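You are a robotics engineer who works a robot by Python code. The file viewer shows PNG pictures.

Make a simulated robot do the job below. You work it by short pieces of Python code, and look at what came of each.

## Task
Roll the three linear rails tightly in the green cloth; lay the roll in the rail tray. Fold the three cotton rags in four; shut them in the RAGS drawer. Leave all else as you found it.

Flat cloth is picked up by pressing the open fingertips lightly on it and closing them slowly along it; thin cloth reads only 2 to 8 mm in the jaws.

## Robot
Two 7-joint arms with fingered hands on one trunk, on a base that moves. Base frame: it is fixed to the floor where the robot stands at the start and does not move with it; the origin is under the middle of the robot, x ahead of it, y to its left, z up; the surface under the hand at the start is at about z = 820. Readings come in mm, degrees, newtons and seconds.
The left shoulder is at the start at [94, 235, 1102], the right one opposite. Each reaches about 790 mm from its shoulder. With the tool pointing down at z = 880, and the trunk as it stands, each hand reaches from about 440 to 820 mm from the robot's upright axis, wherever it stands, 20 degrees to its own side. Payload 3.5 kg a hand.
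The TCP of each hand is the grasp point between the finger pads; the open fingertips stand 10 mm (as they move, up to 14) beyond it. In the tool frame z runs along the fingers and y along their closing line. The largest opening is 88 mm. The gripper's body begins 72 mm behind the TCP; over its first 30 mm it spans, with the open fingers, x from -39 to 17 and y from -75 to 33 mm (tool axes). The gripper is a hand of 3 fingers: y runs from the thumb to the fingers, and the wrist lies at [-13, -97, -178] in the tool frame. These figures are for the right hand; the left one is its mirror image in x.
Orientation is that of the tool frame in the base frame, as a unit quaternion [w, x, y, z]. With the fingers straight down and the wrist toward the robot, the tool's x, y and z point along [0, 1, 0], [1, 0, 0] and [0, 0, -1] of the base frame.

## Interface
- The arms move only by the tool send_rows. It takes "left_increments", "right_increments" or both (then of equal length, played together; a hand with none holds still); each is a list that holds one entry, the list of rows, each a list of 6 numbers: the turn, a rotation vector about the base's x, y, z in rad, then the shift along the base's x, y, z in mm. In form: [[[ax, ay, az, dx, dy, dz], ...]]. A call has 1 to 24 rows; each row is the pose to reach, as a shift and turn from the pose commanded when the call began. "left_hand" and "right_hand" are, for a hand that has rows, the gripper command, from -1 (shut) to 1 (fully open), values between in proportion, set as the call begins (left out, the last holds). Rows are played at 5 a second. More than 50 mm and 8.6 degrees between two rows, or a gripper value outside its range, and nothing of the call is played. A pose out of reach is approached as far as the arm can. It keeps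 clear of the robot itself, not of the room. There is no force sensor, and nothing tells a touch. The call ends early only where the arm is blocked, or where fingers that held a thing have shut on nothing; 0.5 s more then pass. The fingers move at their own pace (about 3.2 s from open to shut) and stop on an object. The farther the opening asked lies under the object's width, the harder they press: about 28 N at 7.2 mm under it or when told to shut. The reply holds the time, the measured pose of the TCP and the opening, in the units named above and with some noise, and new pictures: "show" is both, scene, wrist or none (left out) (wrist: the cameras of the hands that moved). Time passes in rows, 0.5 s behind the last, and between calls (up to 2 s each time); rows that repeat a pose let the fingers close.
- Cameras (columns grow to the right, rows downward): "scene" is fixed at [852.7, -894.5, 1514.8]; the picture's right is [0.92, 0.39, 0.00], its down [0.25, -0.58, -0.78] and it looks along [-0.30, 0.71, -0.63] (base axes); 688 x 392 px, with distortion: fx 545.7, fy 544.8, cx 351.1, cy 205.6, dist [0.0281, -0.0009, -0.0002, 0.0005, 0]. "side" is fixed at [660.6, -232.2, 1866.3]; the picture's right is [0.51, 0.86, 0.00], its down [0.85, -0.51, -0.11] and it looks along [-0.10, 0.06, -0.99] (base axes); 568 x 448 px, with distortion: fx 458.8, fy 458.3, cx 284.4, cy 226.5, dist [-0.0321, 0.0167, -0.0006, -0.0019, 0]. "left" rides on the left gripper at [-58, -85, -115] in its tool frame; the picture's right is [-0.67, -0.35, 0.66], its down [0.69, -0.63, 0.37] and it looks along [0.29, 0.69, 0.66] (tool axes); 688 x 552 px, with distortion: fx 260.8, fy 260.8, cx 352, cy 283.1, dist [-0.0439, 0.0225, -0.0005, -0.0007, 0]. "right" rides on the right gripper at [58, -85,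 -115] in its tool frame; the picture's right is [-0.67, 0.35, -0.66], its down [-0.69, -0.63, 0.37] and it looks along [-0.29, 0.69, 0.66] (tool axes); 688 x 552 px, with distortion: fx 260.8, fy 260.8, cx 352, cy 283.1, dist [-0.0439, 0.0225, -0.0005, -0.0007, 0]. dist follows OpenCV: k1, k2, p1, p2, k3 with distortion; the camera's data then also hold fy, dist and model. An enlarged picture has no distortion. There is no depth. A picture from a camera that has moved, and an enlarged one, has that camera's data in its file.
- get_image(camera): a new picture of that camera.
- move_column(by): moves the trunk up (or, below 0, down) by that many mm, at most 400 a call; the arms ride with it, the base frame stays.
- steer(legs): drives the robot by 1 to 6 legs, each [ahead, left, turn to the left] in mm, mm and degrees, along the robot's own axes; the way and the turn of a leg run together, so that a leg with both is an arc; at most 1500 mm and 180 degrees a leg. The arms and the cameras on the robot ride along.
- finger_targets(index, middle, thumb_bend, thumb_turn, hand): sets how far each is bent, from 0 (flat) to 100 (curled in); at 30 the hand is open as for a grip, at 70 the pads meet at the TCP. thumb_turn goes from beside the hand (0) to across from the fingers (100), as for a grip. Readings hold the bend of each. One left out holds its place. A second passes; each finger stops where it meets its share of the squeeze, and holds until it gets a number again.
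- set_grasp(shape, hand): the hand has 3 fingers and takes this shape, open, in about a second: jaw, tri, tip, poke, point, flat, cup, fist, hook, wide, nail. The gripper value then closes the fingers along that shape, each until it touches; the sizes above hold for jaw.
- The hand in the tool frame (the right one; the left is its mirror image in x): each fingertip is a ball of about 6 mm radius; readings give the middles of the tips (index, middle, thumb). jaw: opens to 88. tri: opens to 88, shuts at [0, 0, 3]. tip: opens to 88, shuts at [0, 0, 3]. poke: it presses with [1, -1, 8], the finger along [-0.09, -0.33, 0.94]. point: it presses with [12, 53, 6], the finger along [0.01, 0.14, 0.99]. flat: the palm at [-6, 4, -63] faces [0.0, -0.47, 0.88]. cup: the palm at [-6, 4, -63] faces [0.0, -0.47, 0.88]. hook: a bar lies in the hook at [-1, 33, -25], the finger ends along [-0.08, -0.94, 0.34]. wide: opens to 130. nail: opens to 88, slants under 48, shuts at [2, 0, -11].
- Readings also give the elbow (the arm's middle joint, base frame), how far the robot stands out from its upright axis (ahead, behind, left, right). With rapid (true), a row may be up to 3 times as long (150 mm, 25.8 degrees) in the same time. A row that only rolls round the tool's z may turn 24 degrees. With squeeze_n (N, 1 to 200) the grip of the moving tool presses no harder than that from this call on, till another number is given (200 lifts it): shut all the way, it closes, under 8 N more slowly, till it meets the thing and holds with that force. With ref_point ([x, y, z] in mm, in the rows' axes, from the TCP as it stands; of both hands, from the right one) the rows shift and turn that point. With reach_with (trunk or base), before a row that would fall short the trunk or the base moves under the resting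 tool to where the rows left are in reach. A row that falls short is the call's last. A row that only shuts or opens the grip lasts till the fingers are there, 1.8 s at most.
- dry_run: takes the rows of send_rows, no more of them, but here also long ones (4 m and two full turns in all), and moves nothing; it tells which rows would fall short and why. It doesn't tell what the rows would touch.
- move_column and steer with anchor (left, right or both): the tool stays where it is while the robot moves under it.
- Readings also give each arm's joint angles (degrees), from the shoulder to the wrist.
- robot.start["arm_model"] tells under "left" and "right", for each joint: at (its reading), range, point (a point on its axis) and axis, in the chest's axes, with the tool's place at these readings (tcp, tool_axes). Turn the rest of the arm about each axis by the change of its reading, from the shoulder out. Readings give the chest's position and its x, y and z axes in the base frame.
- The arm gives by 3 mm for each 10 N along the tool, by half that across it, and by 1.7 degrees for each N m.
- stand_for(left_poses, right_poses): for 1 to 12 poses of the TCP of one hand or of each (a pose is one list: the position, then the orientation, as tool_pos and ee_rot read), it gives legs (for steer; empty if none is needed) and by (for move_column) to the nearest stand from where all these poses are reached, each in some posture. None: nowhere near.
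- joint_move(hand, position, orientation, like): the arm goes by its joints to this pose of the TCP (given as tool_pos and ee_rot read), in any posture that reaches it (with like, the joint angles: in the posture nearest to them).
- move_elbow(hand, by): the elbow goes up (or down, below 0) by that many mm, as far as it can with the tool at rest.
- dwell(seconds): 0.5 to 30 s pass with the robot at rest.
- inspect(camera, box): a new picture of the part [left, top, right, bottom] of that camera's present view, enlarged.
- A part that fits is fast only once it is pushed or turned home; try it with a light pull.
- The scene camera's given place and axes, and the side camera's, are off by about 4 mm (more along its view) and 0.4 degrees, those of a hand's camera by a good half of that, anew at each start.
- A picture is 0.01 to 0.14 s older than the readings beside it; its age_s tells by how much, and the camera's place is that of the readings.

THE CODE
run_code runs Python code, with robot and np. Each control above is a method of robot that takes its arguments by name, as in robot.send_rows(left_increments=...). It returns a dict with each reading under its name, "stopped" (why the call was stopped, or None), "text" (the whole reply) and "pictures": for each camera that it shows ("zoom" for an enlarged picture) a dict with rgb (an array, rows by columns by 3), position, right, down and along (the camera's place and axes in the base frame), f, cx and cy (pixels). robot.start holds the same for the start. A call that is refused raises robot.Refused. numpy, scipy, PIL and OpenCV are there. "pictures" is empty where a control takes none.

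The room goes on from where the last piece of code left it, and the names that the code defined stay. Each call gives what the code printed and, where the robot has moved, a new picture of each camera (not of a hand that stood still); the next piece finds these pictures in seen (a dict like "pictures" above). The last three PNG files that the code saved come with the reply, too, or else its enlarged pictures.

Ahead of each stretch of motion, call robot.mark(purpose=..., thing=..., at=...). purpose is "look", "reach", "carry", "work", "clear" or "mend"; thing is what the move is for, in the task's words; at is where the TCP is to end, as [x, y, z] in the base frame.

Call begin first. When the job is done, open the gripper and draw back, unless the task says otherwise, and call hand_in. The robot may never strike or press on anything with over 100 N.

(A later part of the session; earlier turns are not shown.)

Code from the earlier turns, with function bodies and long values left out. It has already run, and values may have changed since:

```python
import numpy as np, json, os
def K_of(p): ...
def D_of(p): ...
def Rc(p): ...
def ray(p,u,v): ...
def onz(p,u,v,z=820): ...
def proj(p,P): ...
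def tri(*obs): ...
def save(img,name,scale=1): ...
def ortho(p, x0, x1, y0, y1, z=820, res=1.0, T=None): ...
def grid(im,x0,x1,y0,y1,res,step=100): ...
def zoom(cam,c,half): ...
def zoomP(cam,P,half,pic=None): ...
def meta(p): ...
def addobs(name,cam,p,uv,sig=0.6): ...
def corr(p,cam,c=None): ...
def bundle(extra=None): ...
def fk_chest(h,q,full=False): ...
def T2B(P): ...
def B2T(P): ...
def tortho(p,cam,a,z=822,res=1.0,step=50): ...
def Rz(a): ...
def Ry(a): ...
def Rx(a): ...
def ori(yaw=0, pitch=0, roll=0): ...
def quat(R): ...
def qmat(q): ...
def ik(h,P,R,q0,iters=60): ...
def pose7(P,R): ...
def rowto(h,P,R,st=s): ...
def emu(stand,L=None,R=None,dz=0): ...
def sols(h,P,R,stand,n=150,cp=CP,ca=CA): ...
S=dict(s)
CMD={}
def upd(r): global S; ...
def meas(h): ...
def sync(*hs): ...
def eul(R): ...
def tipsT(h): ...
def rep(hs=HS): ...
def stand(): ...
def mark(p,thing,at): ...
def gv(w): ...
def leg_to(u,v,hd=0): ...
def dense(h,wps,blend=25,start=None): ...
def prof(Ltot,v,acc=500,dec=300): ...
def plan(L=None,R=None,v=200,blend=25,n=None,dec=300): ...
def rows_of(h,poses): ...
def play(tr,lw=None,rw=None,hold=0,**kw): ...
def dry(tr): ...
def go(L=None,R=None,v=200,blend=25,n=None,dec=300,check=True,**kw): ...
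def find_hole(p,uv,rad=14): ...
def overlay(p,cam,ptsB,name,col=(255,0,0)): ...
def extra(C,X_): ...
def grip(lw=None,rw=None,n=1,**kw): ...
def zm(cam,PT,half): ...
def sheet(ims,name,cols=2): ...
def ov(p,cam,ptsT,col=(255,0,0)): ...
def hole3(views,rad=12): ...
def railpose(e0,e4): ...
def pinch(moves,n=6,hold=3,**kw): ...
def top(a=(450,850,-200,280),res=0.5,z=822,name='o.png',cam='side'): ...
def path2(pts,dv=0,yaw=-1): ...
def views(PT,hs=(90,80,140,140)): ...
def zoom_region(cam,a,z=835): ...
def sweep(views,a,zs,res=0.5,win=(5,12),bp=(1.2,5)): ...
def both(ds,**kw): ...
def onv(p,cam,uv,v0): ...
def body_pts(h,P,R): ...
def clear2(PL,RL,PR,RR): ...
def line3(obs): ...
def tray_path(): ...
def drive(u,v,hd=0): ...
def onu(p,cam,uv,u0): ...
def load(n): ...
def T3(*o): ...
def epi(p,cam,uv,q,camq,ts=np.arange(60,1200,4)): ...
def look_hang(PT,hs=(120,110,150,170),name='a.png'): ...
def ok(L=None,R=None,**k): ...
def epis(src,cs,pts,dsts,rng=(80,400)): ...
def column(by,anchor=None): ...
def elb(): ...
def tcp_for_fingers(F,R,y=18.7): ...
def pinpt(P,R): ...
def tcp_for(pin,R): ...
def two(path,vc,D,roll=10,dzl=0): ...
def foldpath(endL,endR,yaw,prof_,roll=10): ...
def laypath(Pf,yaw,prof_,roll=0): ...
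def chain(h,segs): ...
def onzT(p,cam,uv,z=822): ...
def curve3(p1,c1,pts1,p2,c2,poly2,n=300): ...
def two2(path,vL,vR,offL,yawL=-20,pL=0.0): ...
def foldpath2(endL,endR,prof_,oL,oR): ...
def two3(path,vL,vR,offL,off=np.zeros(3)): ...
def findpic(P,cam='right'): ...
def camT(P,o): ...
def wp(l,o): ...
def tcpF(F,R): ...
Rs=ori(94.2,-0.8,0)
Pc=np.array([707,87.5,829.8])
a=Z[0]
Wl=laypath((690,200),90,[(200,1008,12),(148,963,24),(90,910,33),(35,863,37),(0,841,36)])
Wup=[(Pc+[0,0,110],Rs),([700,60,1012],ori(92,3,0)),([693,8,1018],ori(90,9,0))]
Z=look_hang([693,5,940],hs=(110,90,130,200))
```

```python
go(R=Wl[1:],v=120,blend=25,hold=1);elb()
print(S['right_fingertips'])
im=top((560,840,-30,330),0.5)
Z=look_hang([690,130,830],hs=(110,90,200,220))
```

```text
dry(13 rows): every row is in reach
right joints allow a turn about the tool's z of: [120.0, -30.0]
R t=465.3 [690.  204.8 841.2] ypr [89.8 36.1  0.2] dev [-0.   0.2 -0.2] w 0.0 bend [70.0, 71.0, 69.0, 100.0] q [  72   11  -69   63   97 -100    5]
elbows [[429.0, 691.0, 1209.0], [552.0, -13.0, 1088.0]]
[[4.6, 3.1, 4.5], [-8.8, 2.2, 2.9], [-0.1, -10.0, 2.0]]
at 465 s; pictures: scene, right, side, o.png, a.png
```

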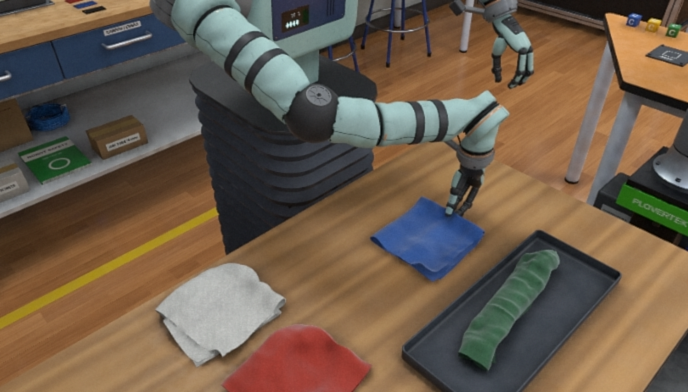

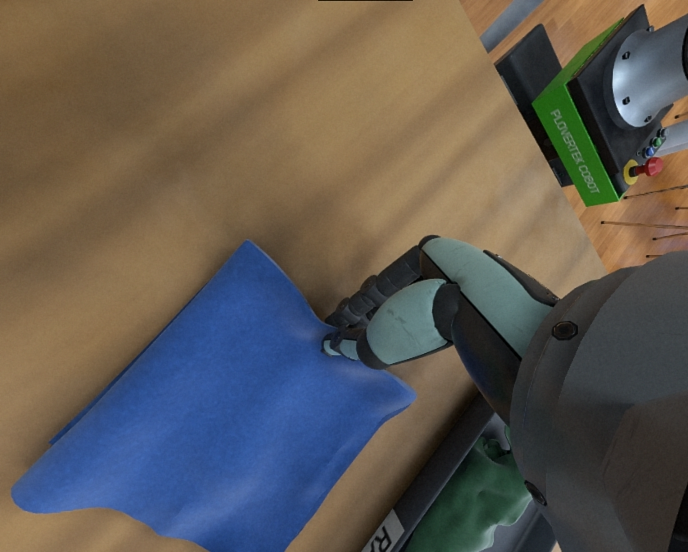

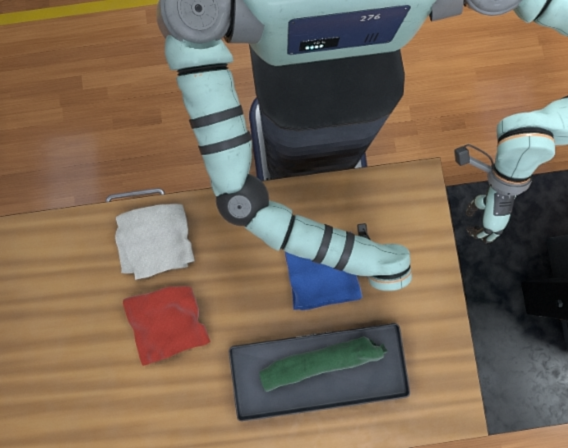

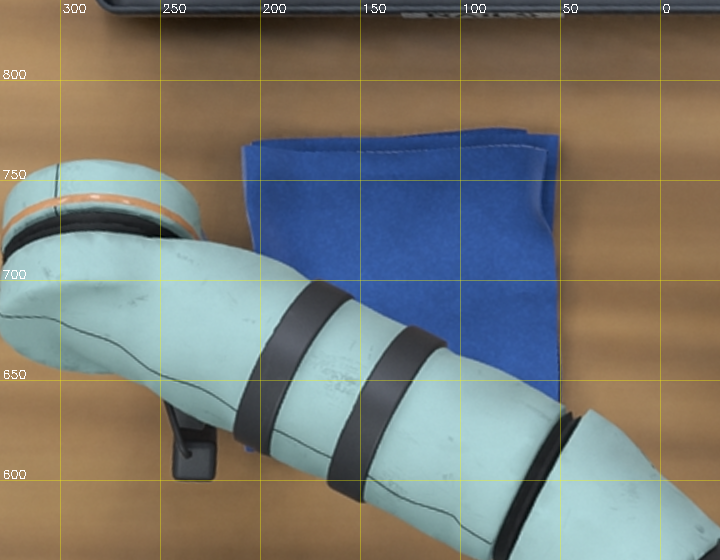

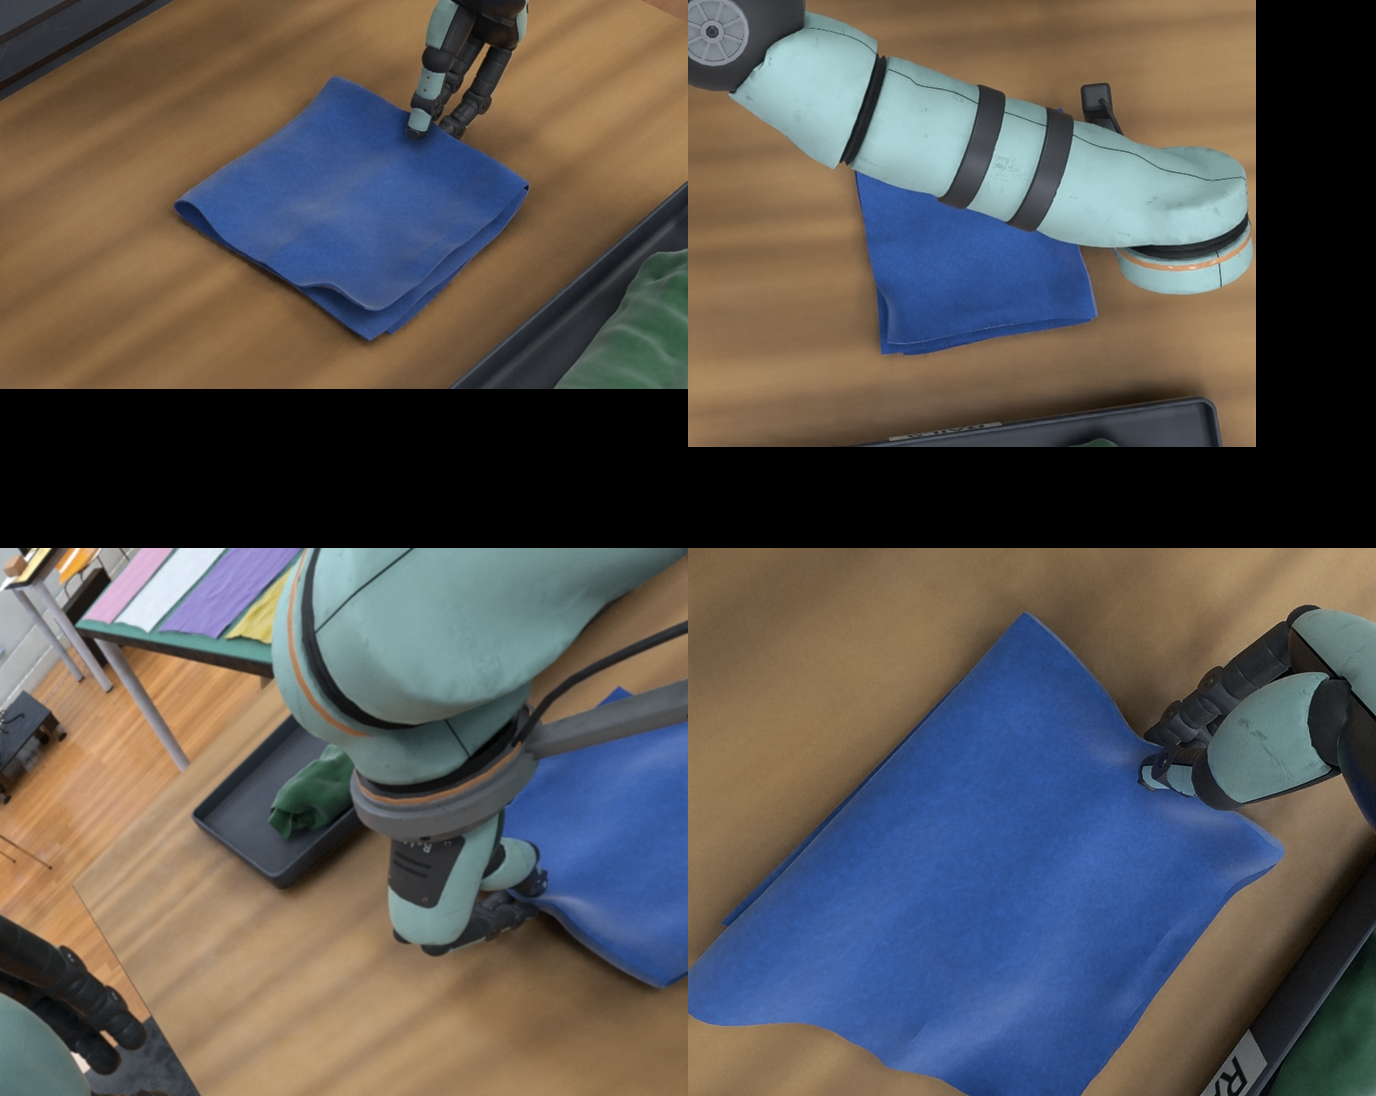

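```python
P,R=CMD['right']
Hb=np.array([437,-306,724.])
def hpose(bar,th=35,roll=0,yb=2,zb=-5):
    Rh=ori(0,-th,roll);return (np.array(bar,float)-yb*Rh[:,1]-zb*Rh[:,2],Rh)
for roll in (0,-15,15):
    Ph,Rh=hpose(Hb,roll=roll)
    W=[(P+[0,34,4],R),(P+[-5,40,60],ori(88,28,0)),([560,-40,960],ori(45,0,0)),([395,-290,880],ori(0,-30,roll)),(Ph-45*Rh[:,2],Rh),(Ph,Rh),(Ph-[150,0,0],Rh),(Ph-[300,0,0],Rh)]
    tr=plan(R=W,v=400);print(roll);dry(tr)
print(S['chest position'],[k for k in S.keys()])
```

```text
0
dry(20 rows): every row is in reach
-15
dry(20 rows): right hand would fall short: row 8, 9, 10 (row 8: joint 4 at its end (1 is at the shoulder); short by 43.0 mm and 8.0 degrees; another posture of the arm reaches the last pose; with reach_with the robot looks for a place from which the rows are in reach)
15
dry(20 rows): every row is in reach
[278.5, 92.6, 1200.1] ['stopped', 'text', 'clock', 'left_tool_pos', 'left_ee_rot', 'left_width', 'left_shape', 'left_bend', 'left_fingertips', 'left_joint angles', 'left_elbow', 'right_tool_pos', 'right_ee_rot', 'right_width', 'right_shape', 'right_bend', 'right_fingertips', 'right_joint angles', 'right_elbow', 'trunk travel left (down, up)', 'robot x, y, heading', 'stands out', 'chest position', 'chest axes', 'pictures', 'arm_model', "left joints allow a turn about the tool's z of", "right joints allow a turn about the tool's z of", 'taken', 'stopped in row 9 (right hand)']
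at 465 s; pictures: scene, side
```

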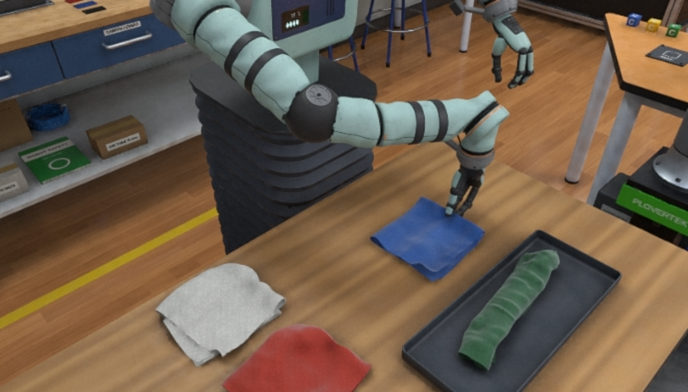

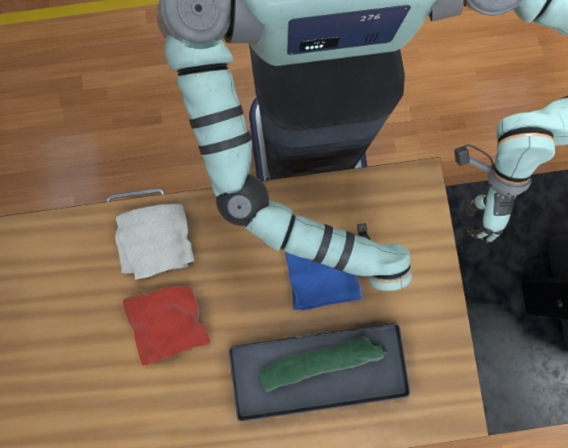

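```python
Ph,Rh=hpose(Hb)
mark('clear','blue cotton rag',P+[-5,40,60])
grip(rw=22,n=3)
W1=[(P+[0,30,3],R),(P+[-3,38,50],ori(88,30,0))]
W2=[([600,40,950],ori(58,8,0)),([480,-170,930],ori(22,-14,0)),([388,-295,850],ori(0,-32,0)),(Ph-55*Rh[:,2],Rh)]
t1=chain('right',[(W1,dict(v=90,blend=12,dec=3000))])
play({'right':t1})
mark('reach','RAGS drawer handle',Ph)
go(R=W2,v=220,blend=60,rw=24);elb()
im=top((560,840,-30,330),0.5)
Z=[zm('right',Hb,150),zm('side',Hb,70)];sheet(Z,'a.png')
```

```text
right joints allow a turn about the tool's z of: [120.0, -30.0]
R t=466.6 [689.9 204.9 841.3] ypr [89.7 35.9  0.2] dev [-0.1  0.3 -0.1] w 23.8 bend [60.0, 60.0, 59.0, 100.0] q [  72   11  -69   63   97 -100    5]
right joints allow a turn about the tool's z of: [100.0, -30.0]
R t=468.1 [686.6 243.4 891.9] ypr [87.8 30.3 -0.1] dev [-0.4  0.8  0.5] w 24.1 bend [60.0, 60.0, 59.0, 100.0] q [  76   11  -65   66  101 -100   10]
dry(20 rows): every row is in reach
right joints allow a turn about the tool's z of: [260.0, -360.0]
R t=472.9 [ 405.9 -306.6  763.6] ypr [  0.1 -34.9   0.2] dev [-0.7 -0.6 -0.2] w 25.5 bend [59.0, 59.0, 59.0, 100.0] q [-38  14  33  94 137 -50 -88]
elbows [[429.0, 690.0, 1207.0], [56.0, -123.0, 979.0]]
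at 473 s; pictures: scene, right, side, o.png, a.png
```

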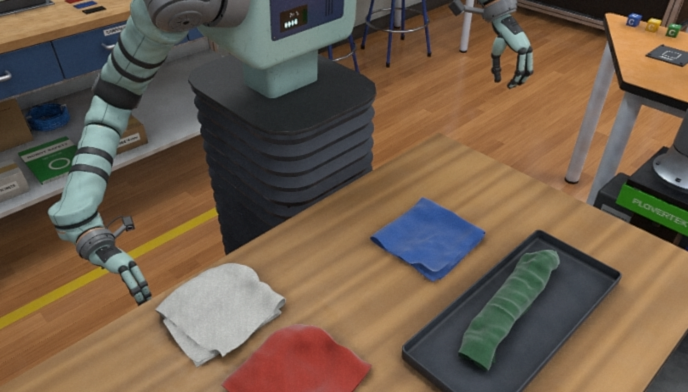

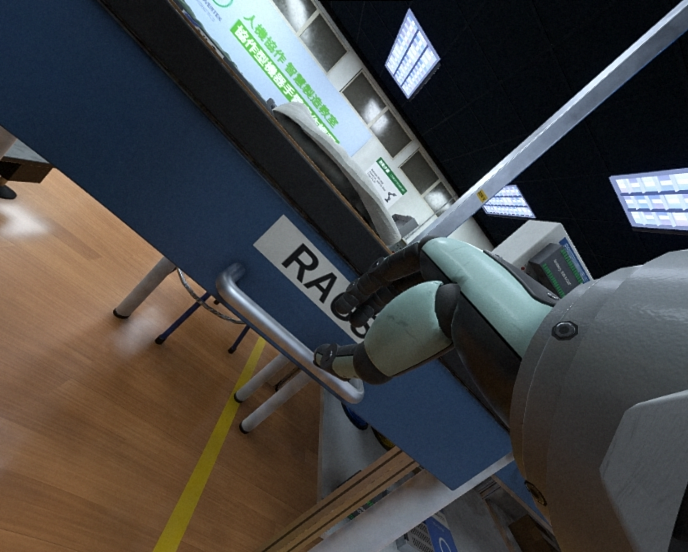

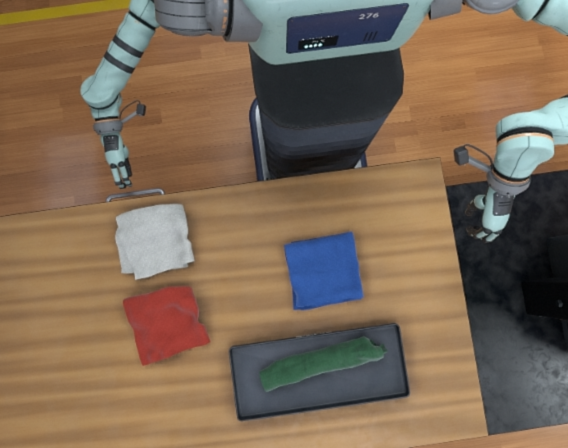

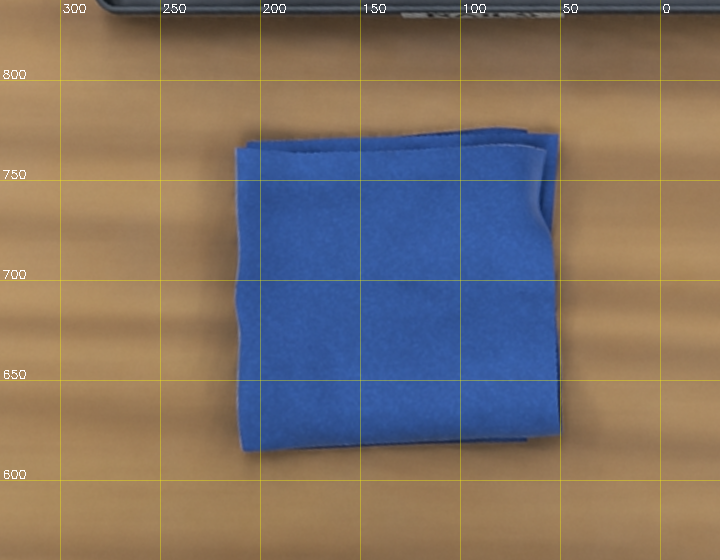

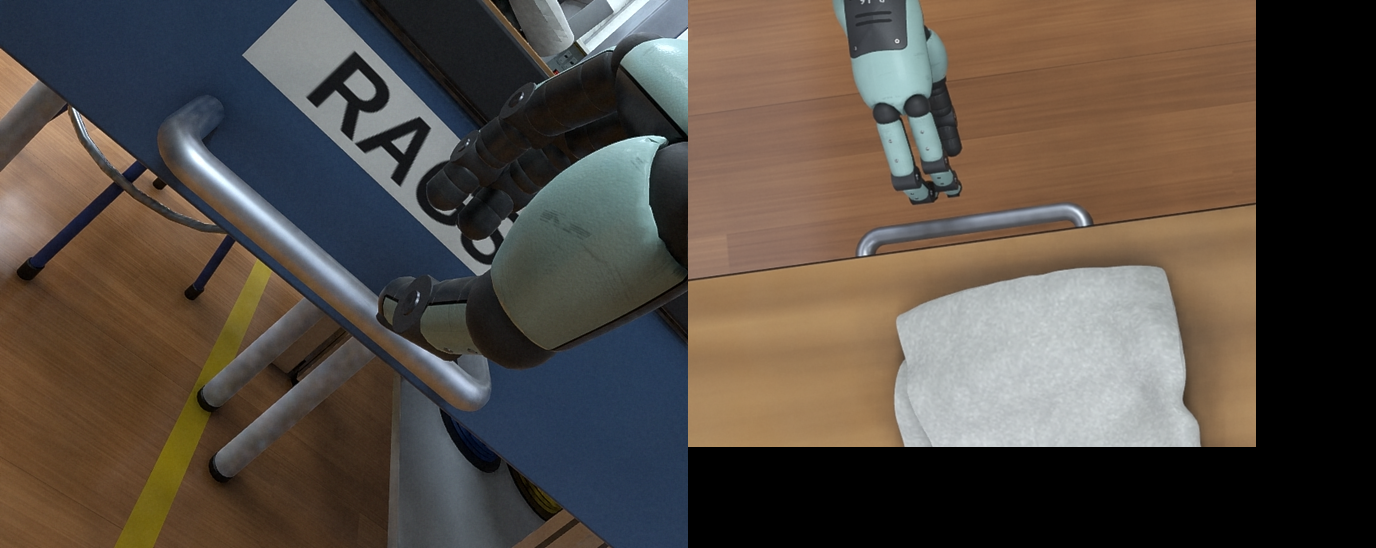

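```python
r_,s_=Z
bar=curve3(r_,'right',[(205,173),(260,226),(330,288),(420,366)],s_,'side',[(392,210),(300,221),(180,236)])
for v0 in (-250,-306,-360): pass
print(T3((r_,'right',(208,107)),(s_,'side',(402,232))))
print('post foot on u=471:',[ (lambda o,d:o+d*(471-o[0])/d[0])(B2T(corr(r_,'right')['position']),B2T(ray(corr(r_,'right'),*uv))).round(1) for uv in [(210,108),(243,56)]])
print(tipsT('right').round(1))
im=ov(r_,'right',[[437,v,724] for v in range(-370,-240,10)]);im2=ov(s_,'side',[[437,v,724] for v in range(-370,-240,10)]);sheet([im,im2],'a.png')
```

```text
(205, 173) [372. 212.] [ 435.4 -251.5  719.5] 0.0
   (260, 226) [337. 217.] [ 434.7 -274.7  718.1] 0.0
   (330, 288) [289. 222.] [ 434.1 -305.4  717.5] 0.1
   (420, 366) [221. 231.] [ 433.6 -349.   717. ] 0.0
(array([ 452.6, -235.1,  727.8]), array([2.9, 2.9]))
post foot on u=471: [array([ 471. , -237.8,  720.9]), array([ 471. , -233.2,  743.2])]
[[ 422.2 -301.4  770.8]
 [ 422.6 -316.   771. ]
 [ 391.4 -306.8  751.2]]
at 473 s; pictures: a.png
```

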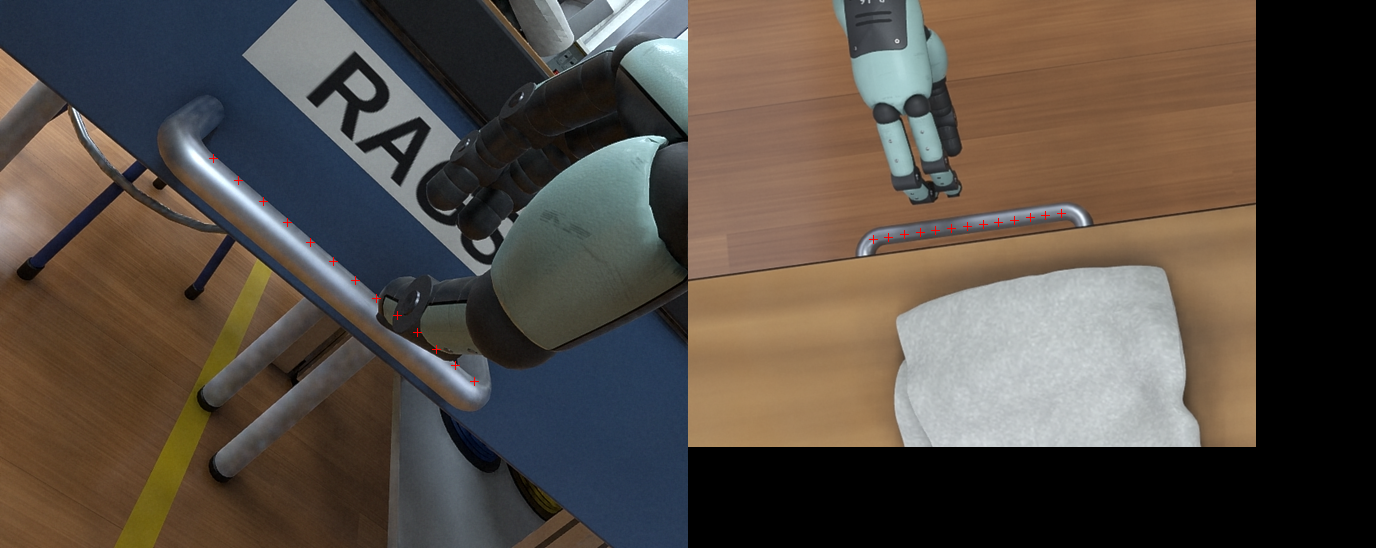

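```python
Hb=np.array([434.5,-306,718.])
Ph,Rh=hpose(Hb,yb=1,zb=-4)
mark('reach','RAGS drawer handle',Ph)
go(R=[(Ph-25*Rh[:,2],Rh),(Ph,Rh)],v=70,blend=12,check=False)
grip(rw=0,n=5)
print(S['right_fingertips'],tipsT('right').round(1))
Z=[zm('right',Hb,130),zm('side',Hb,70)];sheet(Z,'a.png')
```

```text
right joints allow a turn about the tool's z of: [360.0, -360.0]
R t=474.3 [ 435.4 -306.3  714.3] ypr [  0.  -34.8   0.3] dev [-0.6 -0.3  0.2] w 25.5 bend [59.0, 59.0, 59.0, 100.0] q [-29  14  33  82 136 -52 -94]
right joints allow a turn about the tool's z of: [360.0, -360.0]
R t=476.8 [ 436.8 -307.1  710.4] ypr [ -0.2 -34.7   0.4] dev [ 0.8 -1.1 -3.7] w 5.2 bend [70.0, 70.0, 72.0, 100.0] q [-29  13  33  82 136 -52 -94]
[[5.0, 8.4, 1.9], [-8.1, 6.8, 2.3], [1.0, -1.4, 0.8]] [[ 444.8 -302.1  713.6]
 [ 443.7 -315.2  712.3]
 [ 436.1 -306.1  709. ]]
at 477 s; pictures: scene, right, side, a.png
```

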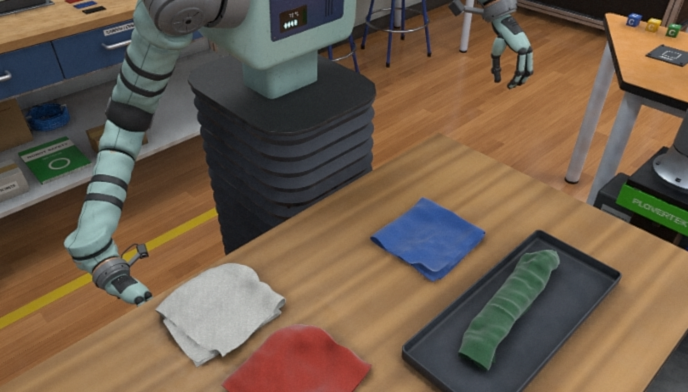

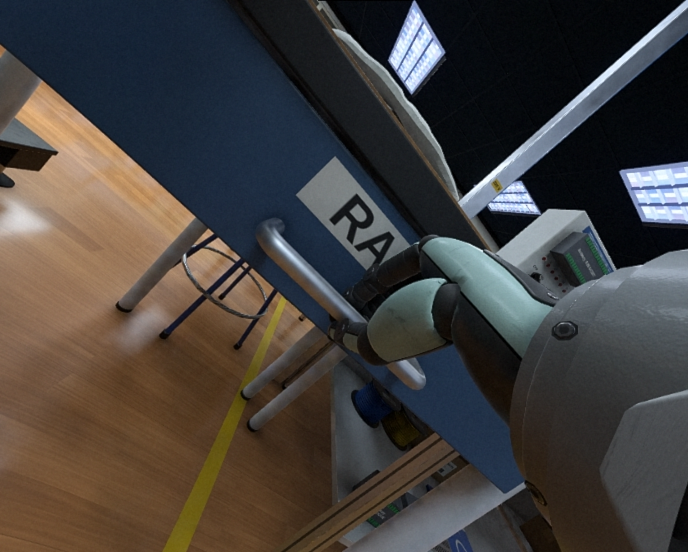

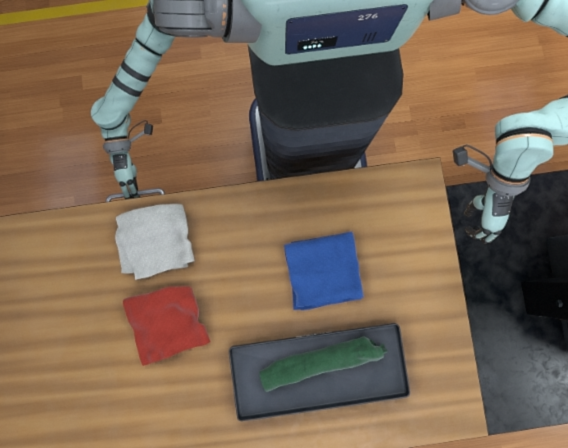

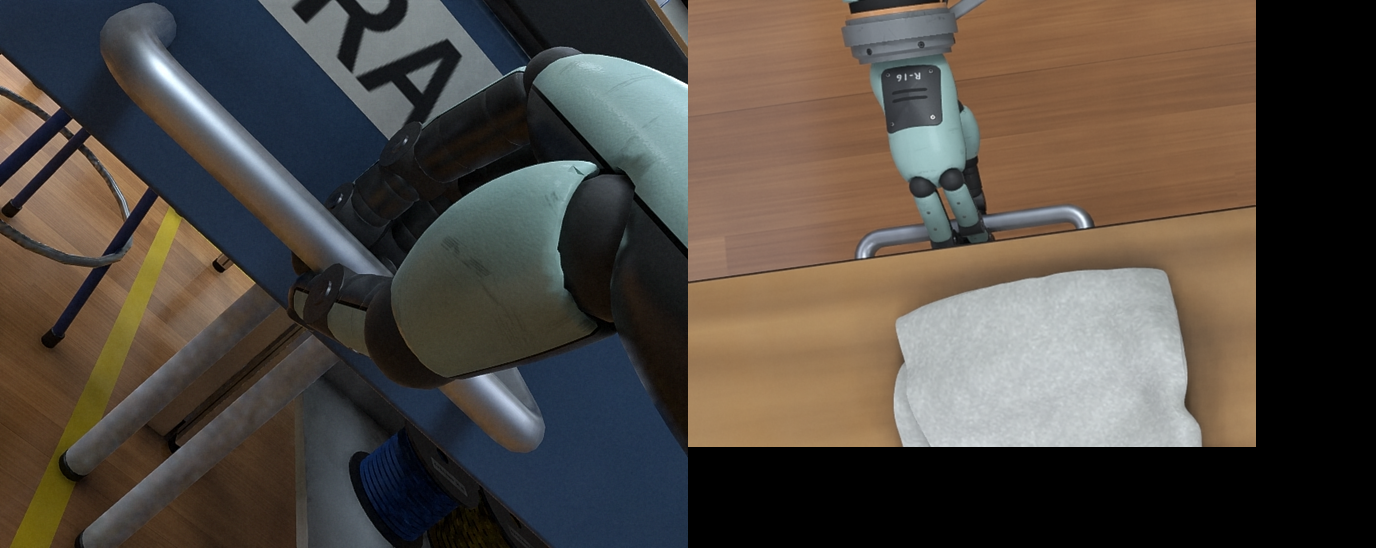

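```python
P=CMD['right'][0]
mark('work','RAGS drawer',P+[-270,0,-3.5])
go(R=[(P+[-14,-0.5,-3.5],Rh)],v=30,check=False)
print(S['right_fingertips'])
Z=[zm('right',Hb,130),zm('side',Hb,70)];sheet(Z,'a.png')
```

```text
right joints allow a turn about the tool's z of: [360.0, -360.0]
R t=477.8 [ 427.6 -307.   708.3] ypr [ -0.2 -34.7   0.4] dev [ 5.6 -0.5 -2.3] w 4.5 bend [67.0, 69.0, 75.0, 100.0] q [-30  13  34  81 138 -54 -95]
[[5.1, 9.7, 3.1], [-8.3, 8.3, 1.8], [1.1, 1.8, -0.3]]
at 478 s; pictures: scene, right, side, a.png
```

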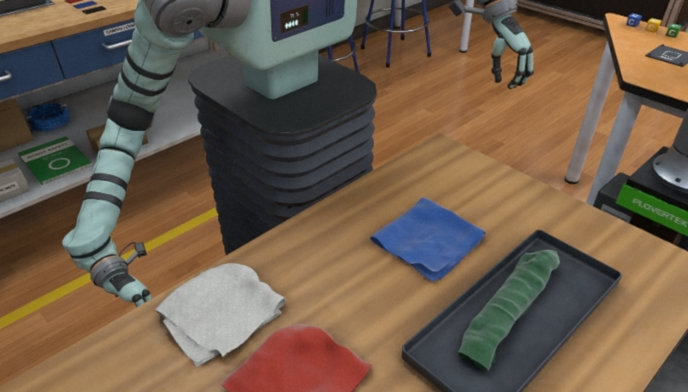

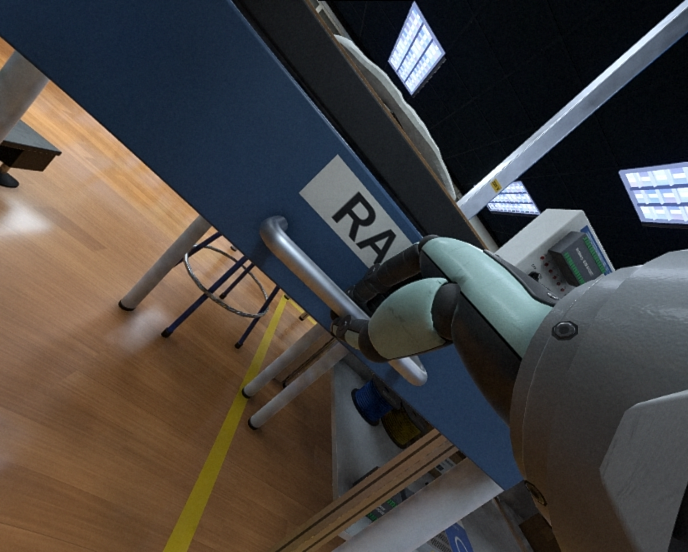

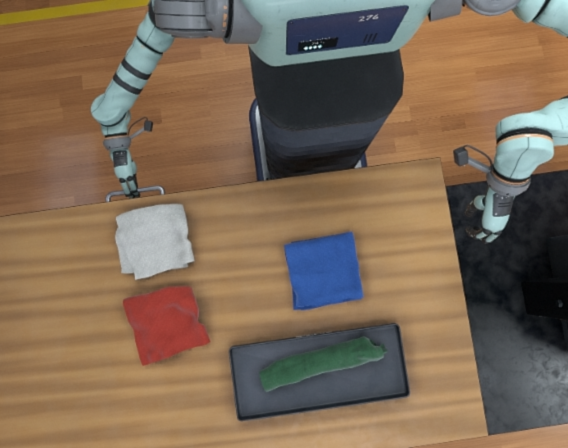

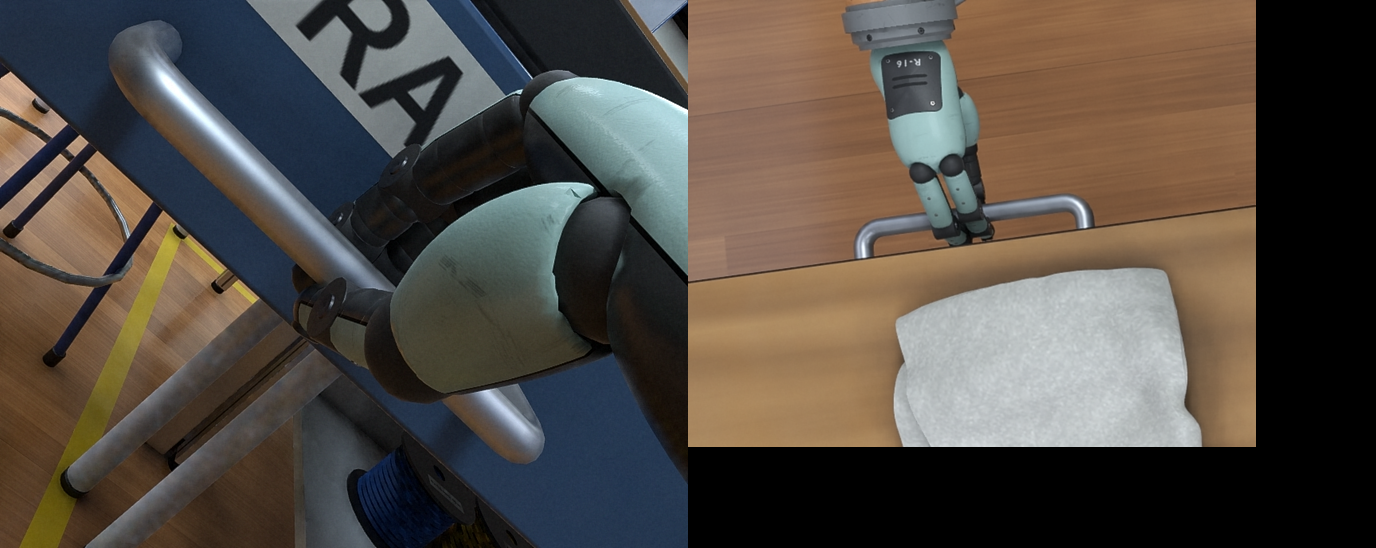

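```python
P=CMD['right'][0]
go(R=[(P+[-200,0,0],Rh)],v=80,dec=150);elb()
print(S['right_fingertips'])
im=top((150,520,-640,60),0.8,z=720)
```

```text
dry(15 rows): every row is in reach
right joints allow a turn about the tool's z of: [130.0, -150.0]
R t=481.2 [ 227.6 -306.8  707.7] ypr [  0.2 -34.6   0.2] dev [ 5.6 -0.3 -2.9] w 4.5 bend [67.0, 69.0, 76.0, 100.0] q [ -43   11   42   65  161  -86 -101]
elbows [[429.0, 690.0, 1207.0], [36.0, -106.0, 991.0]]
[[3.5, 11.0, 3.4], [-8.3, 8.3, 1.8], [0.2, 2.9, -0.1]]
at 481 s; pictures: scene, right, side, o.png
```

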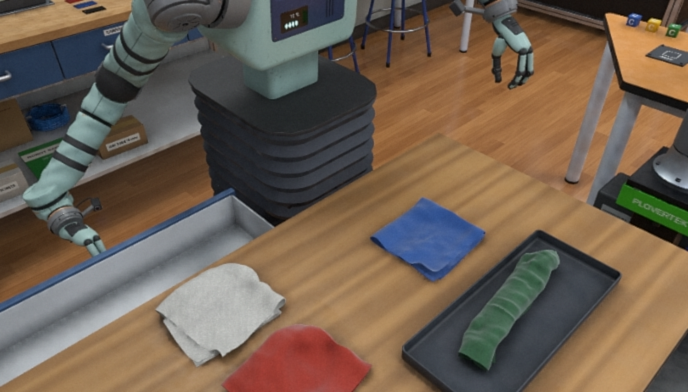

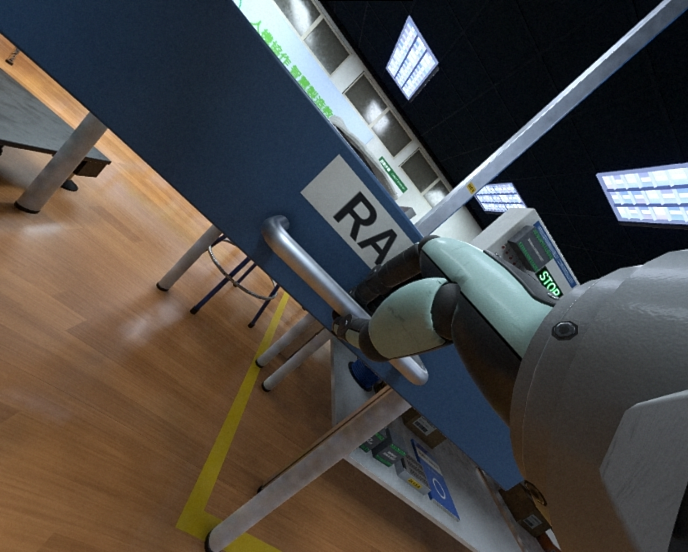

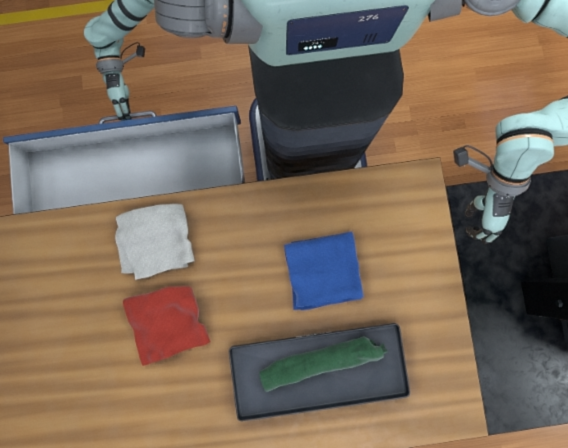

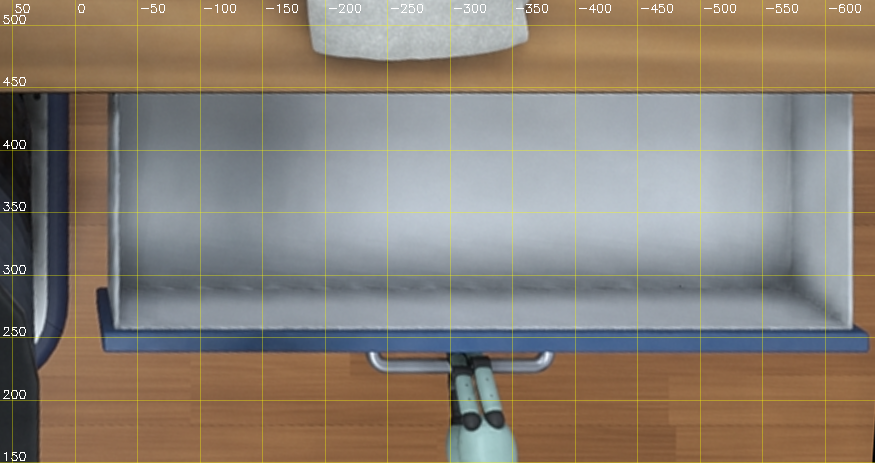

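```python
P=CMD['right'][0]
go(R=[(P+[-50,0,0],Rh)],v=45,dec=150);elb()
print(S['right_fingertips'])
im=top((120,520,-640,60),0.8,z=720)
a=zm('scene',[300,-90,740],100);c=zm('side',[300,-90,740],70);c2=zm('side',[300,-530,740],60)
sheet([a,c,c2],'a.png')
```

```text
dry(7 rows): every row is in reach
right joints allow a turn about the tool's z of: [100.0, -140.0]
R t=482.9 [ 178.3 -306.8  707.6] ypr [  0.3 -34.7   0.1] dev [ 6.3 -0.3 -3. ] w 4.5 bend [67.0, 69.0, 76.0, 100.0] q [ -40   10   52   55  160 -101  -96]
elbows [[429.0, 690.0, 1207.0], [43.0, -106.0, 986.0]]
[[3.5, 11.0, 3.4], [-8.3, 8.3, 1.8], [0.3, 2.9, -0.4]]
at 483 s; pictures: scene, right, side, o.png, a.png
```

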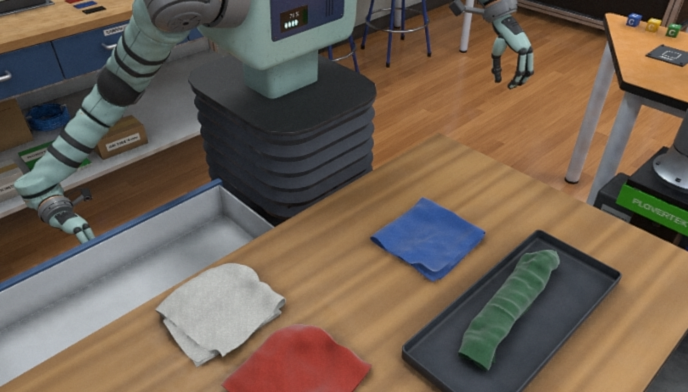

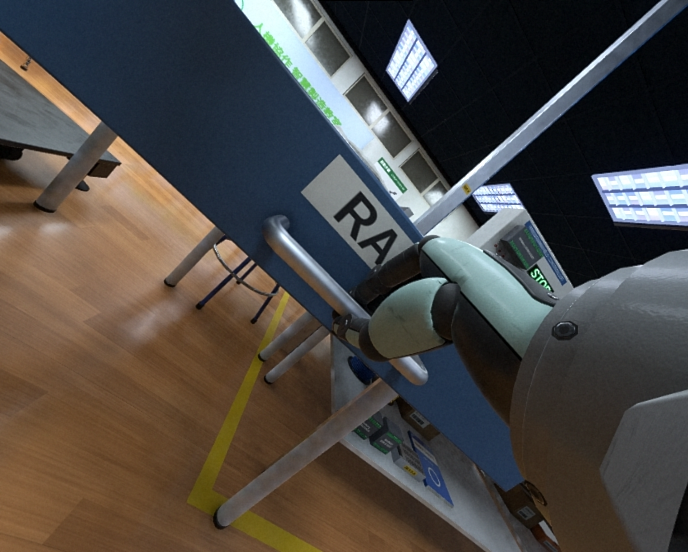

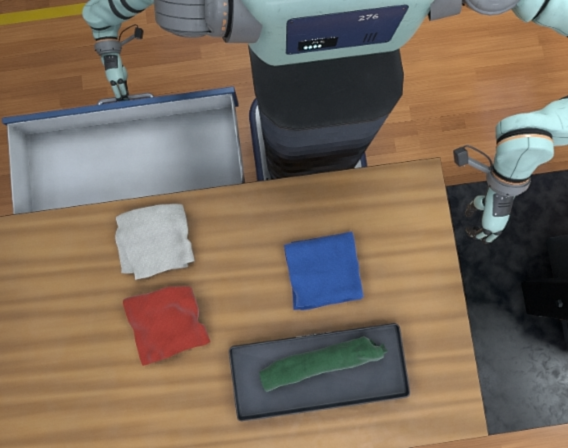

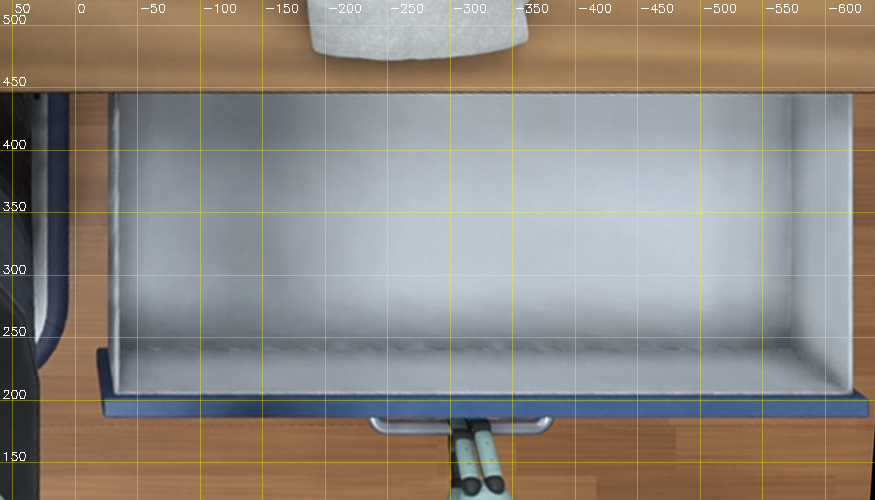

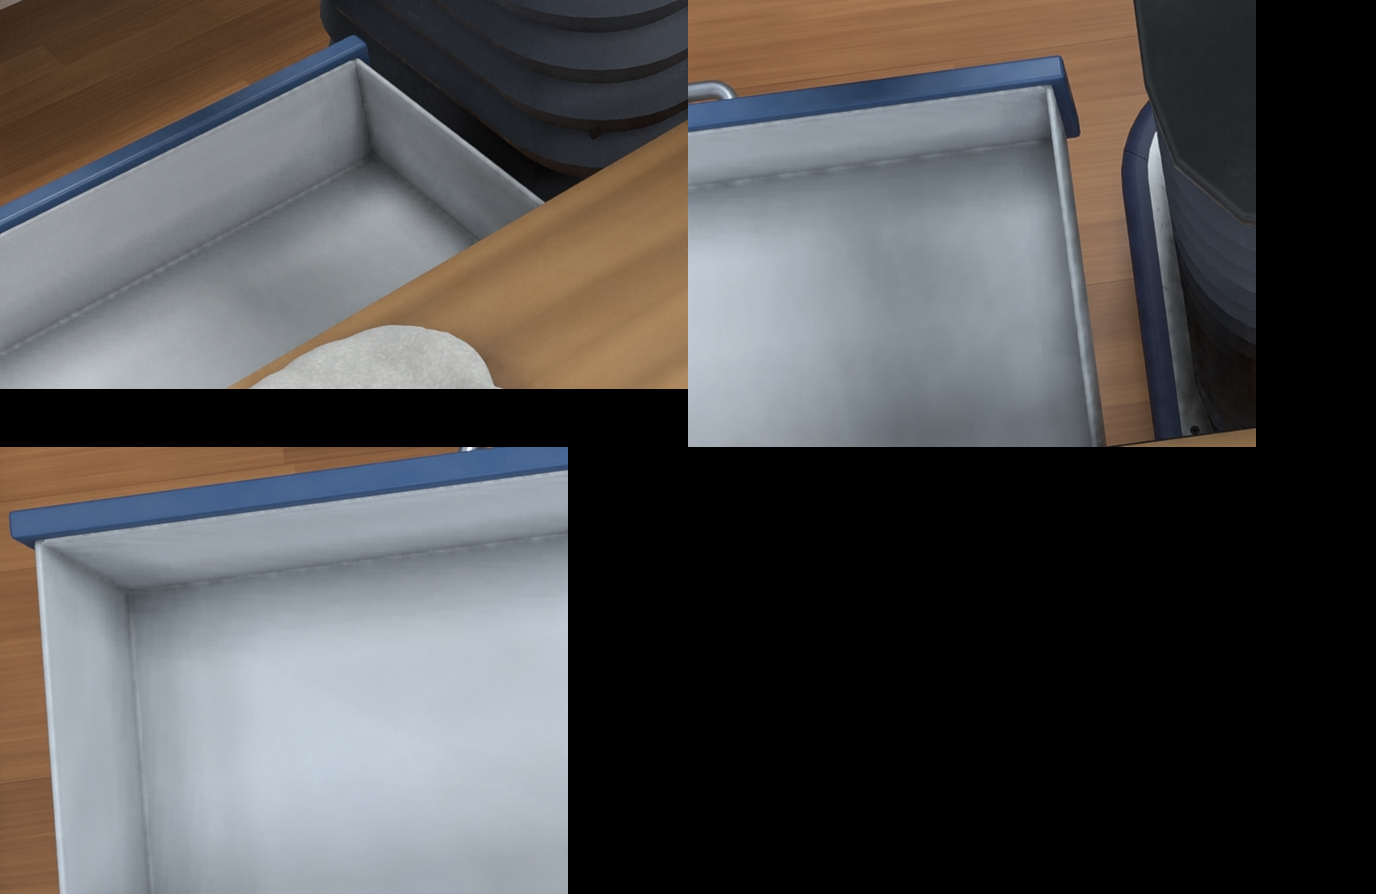

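```python
fl=T3((a,'scene',(371,159)),(c,'side',(364,140)));print('floor FL',fl)
rim=T3((a,'scene',(357,60)),(c,'side',(360,87)));print('rim FL',rim)
pt=T3((a,'scene',(356,36)),(c,'side',(372,57)));print('panel top outer',pt)
for z in (680,685,690): print(z,'floor FR',onzT(c2,'side',(130,144),z).round(1),onzT(c2,'side',(150,440),z).round(1),'FL',onzT(c,'side',(364,140),z).round(1))
for z in (770,775,780): print(z,'rim FR',onzT(c2,'side',(42,96),z).round(1),'FL',onzT(c,'side',(360,87),z).round(1))
```

```text
floor FL (array([236.1, -35. , 700.7]), array([1.6, 1.6]))
rim FL (array([232.9, -28.7, 779.5]), array([0.6, 0.6]))
panel top outer (array([217.9, -18.5, 785.8]), array([0.8, 0.8]))
680 floor FR [ 225.4 -592.1  680. ] [ 399.1 -593.6  680. ] FL [226.7 -37.6 680. ]
685 floor FR [ 227.4 -589.4  685. ] [ 400.3 -590.9  685. ] FL [228.7 -37.2 685. ]
690 floor FR [ 229.4 -586.8  690. ] [ 401.6 -588.2  690. ] FL [230.7 -36.9 690. ]
770 rim FR [ 228.6 -588.5  770. ] FL [228.4 -29.7 770. ]
775 rim FR [ 230.7 -585.7  775. ] FL [230.6 -29.4 775. ]
780 rim FR [ 232.8 -582.8  780. ] FL [232.7 -29.1 780. ]
at 483 s; pictures: none, as the robot has not moved
```

```python
im=top((460,880,-380,-100),0.45)
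a=zm('scene',[572,-245,830],80);a2=zm('scene',[752,-235,830],85)
b=zm('left',[690,130,830],130)
sheet([a,a2,b],'a.png')
```

```text
at 483 s; pictures: o.png, a.png
```

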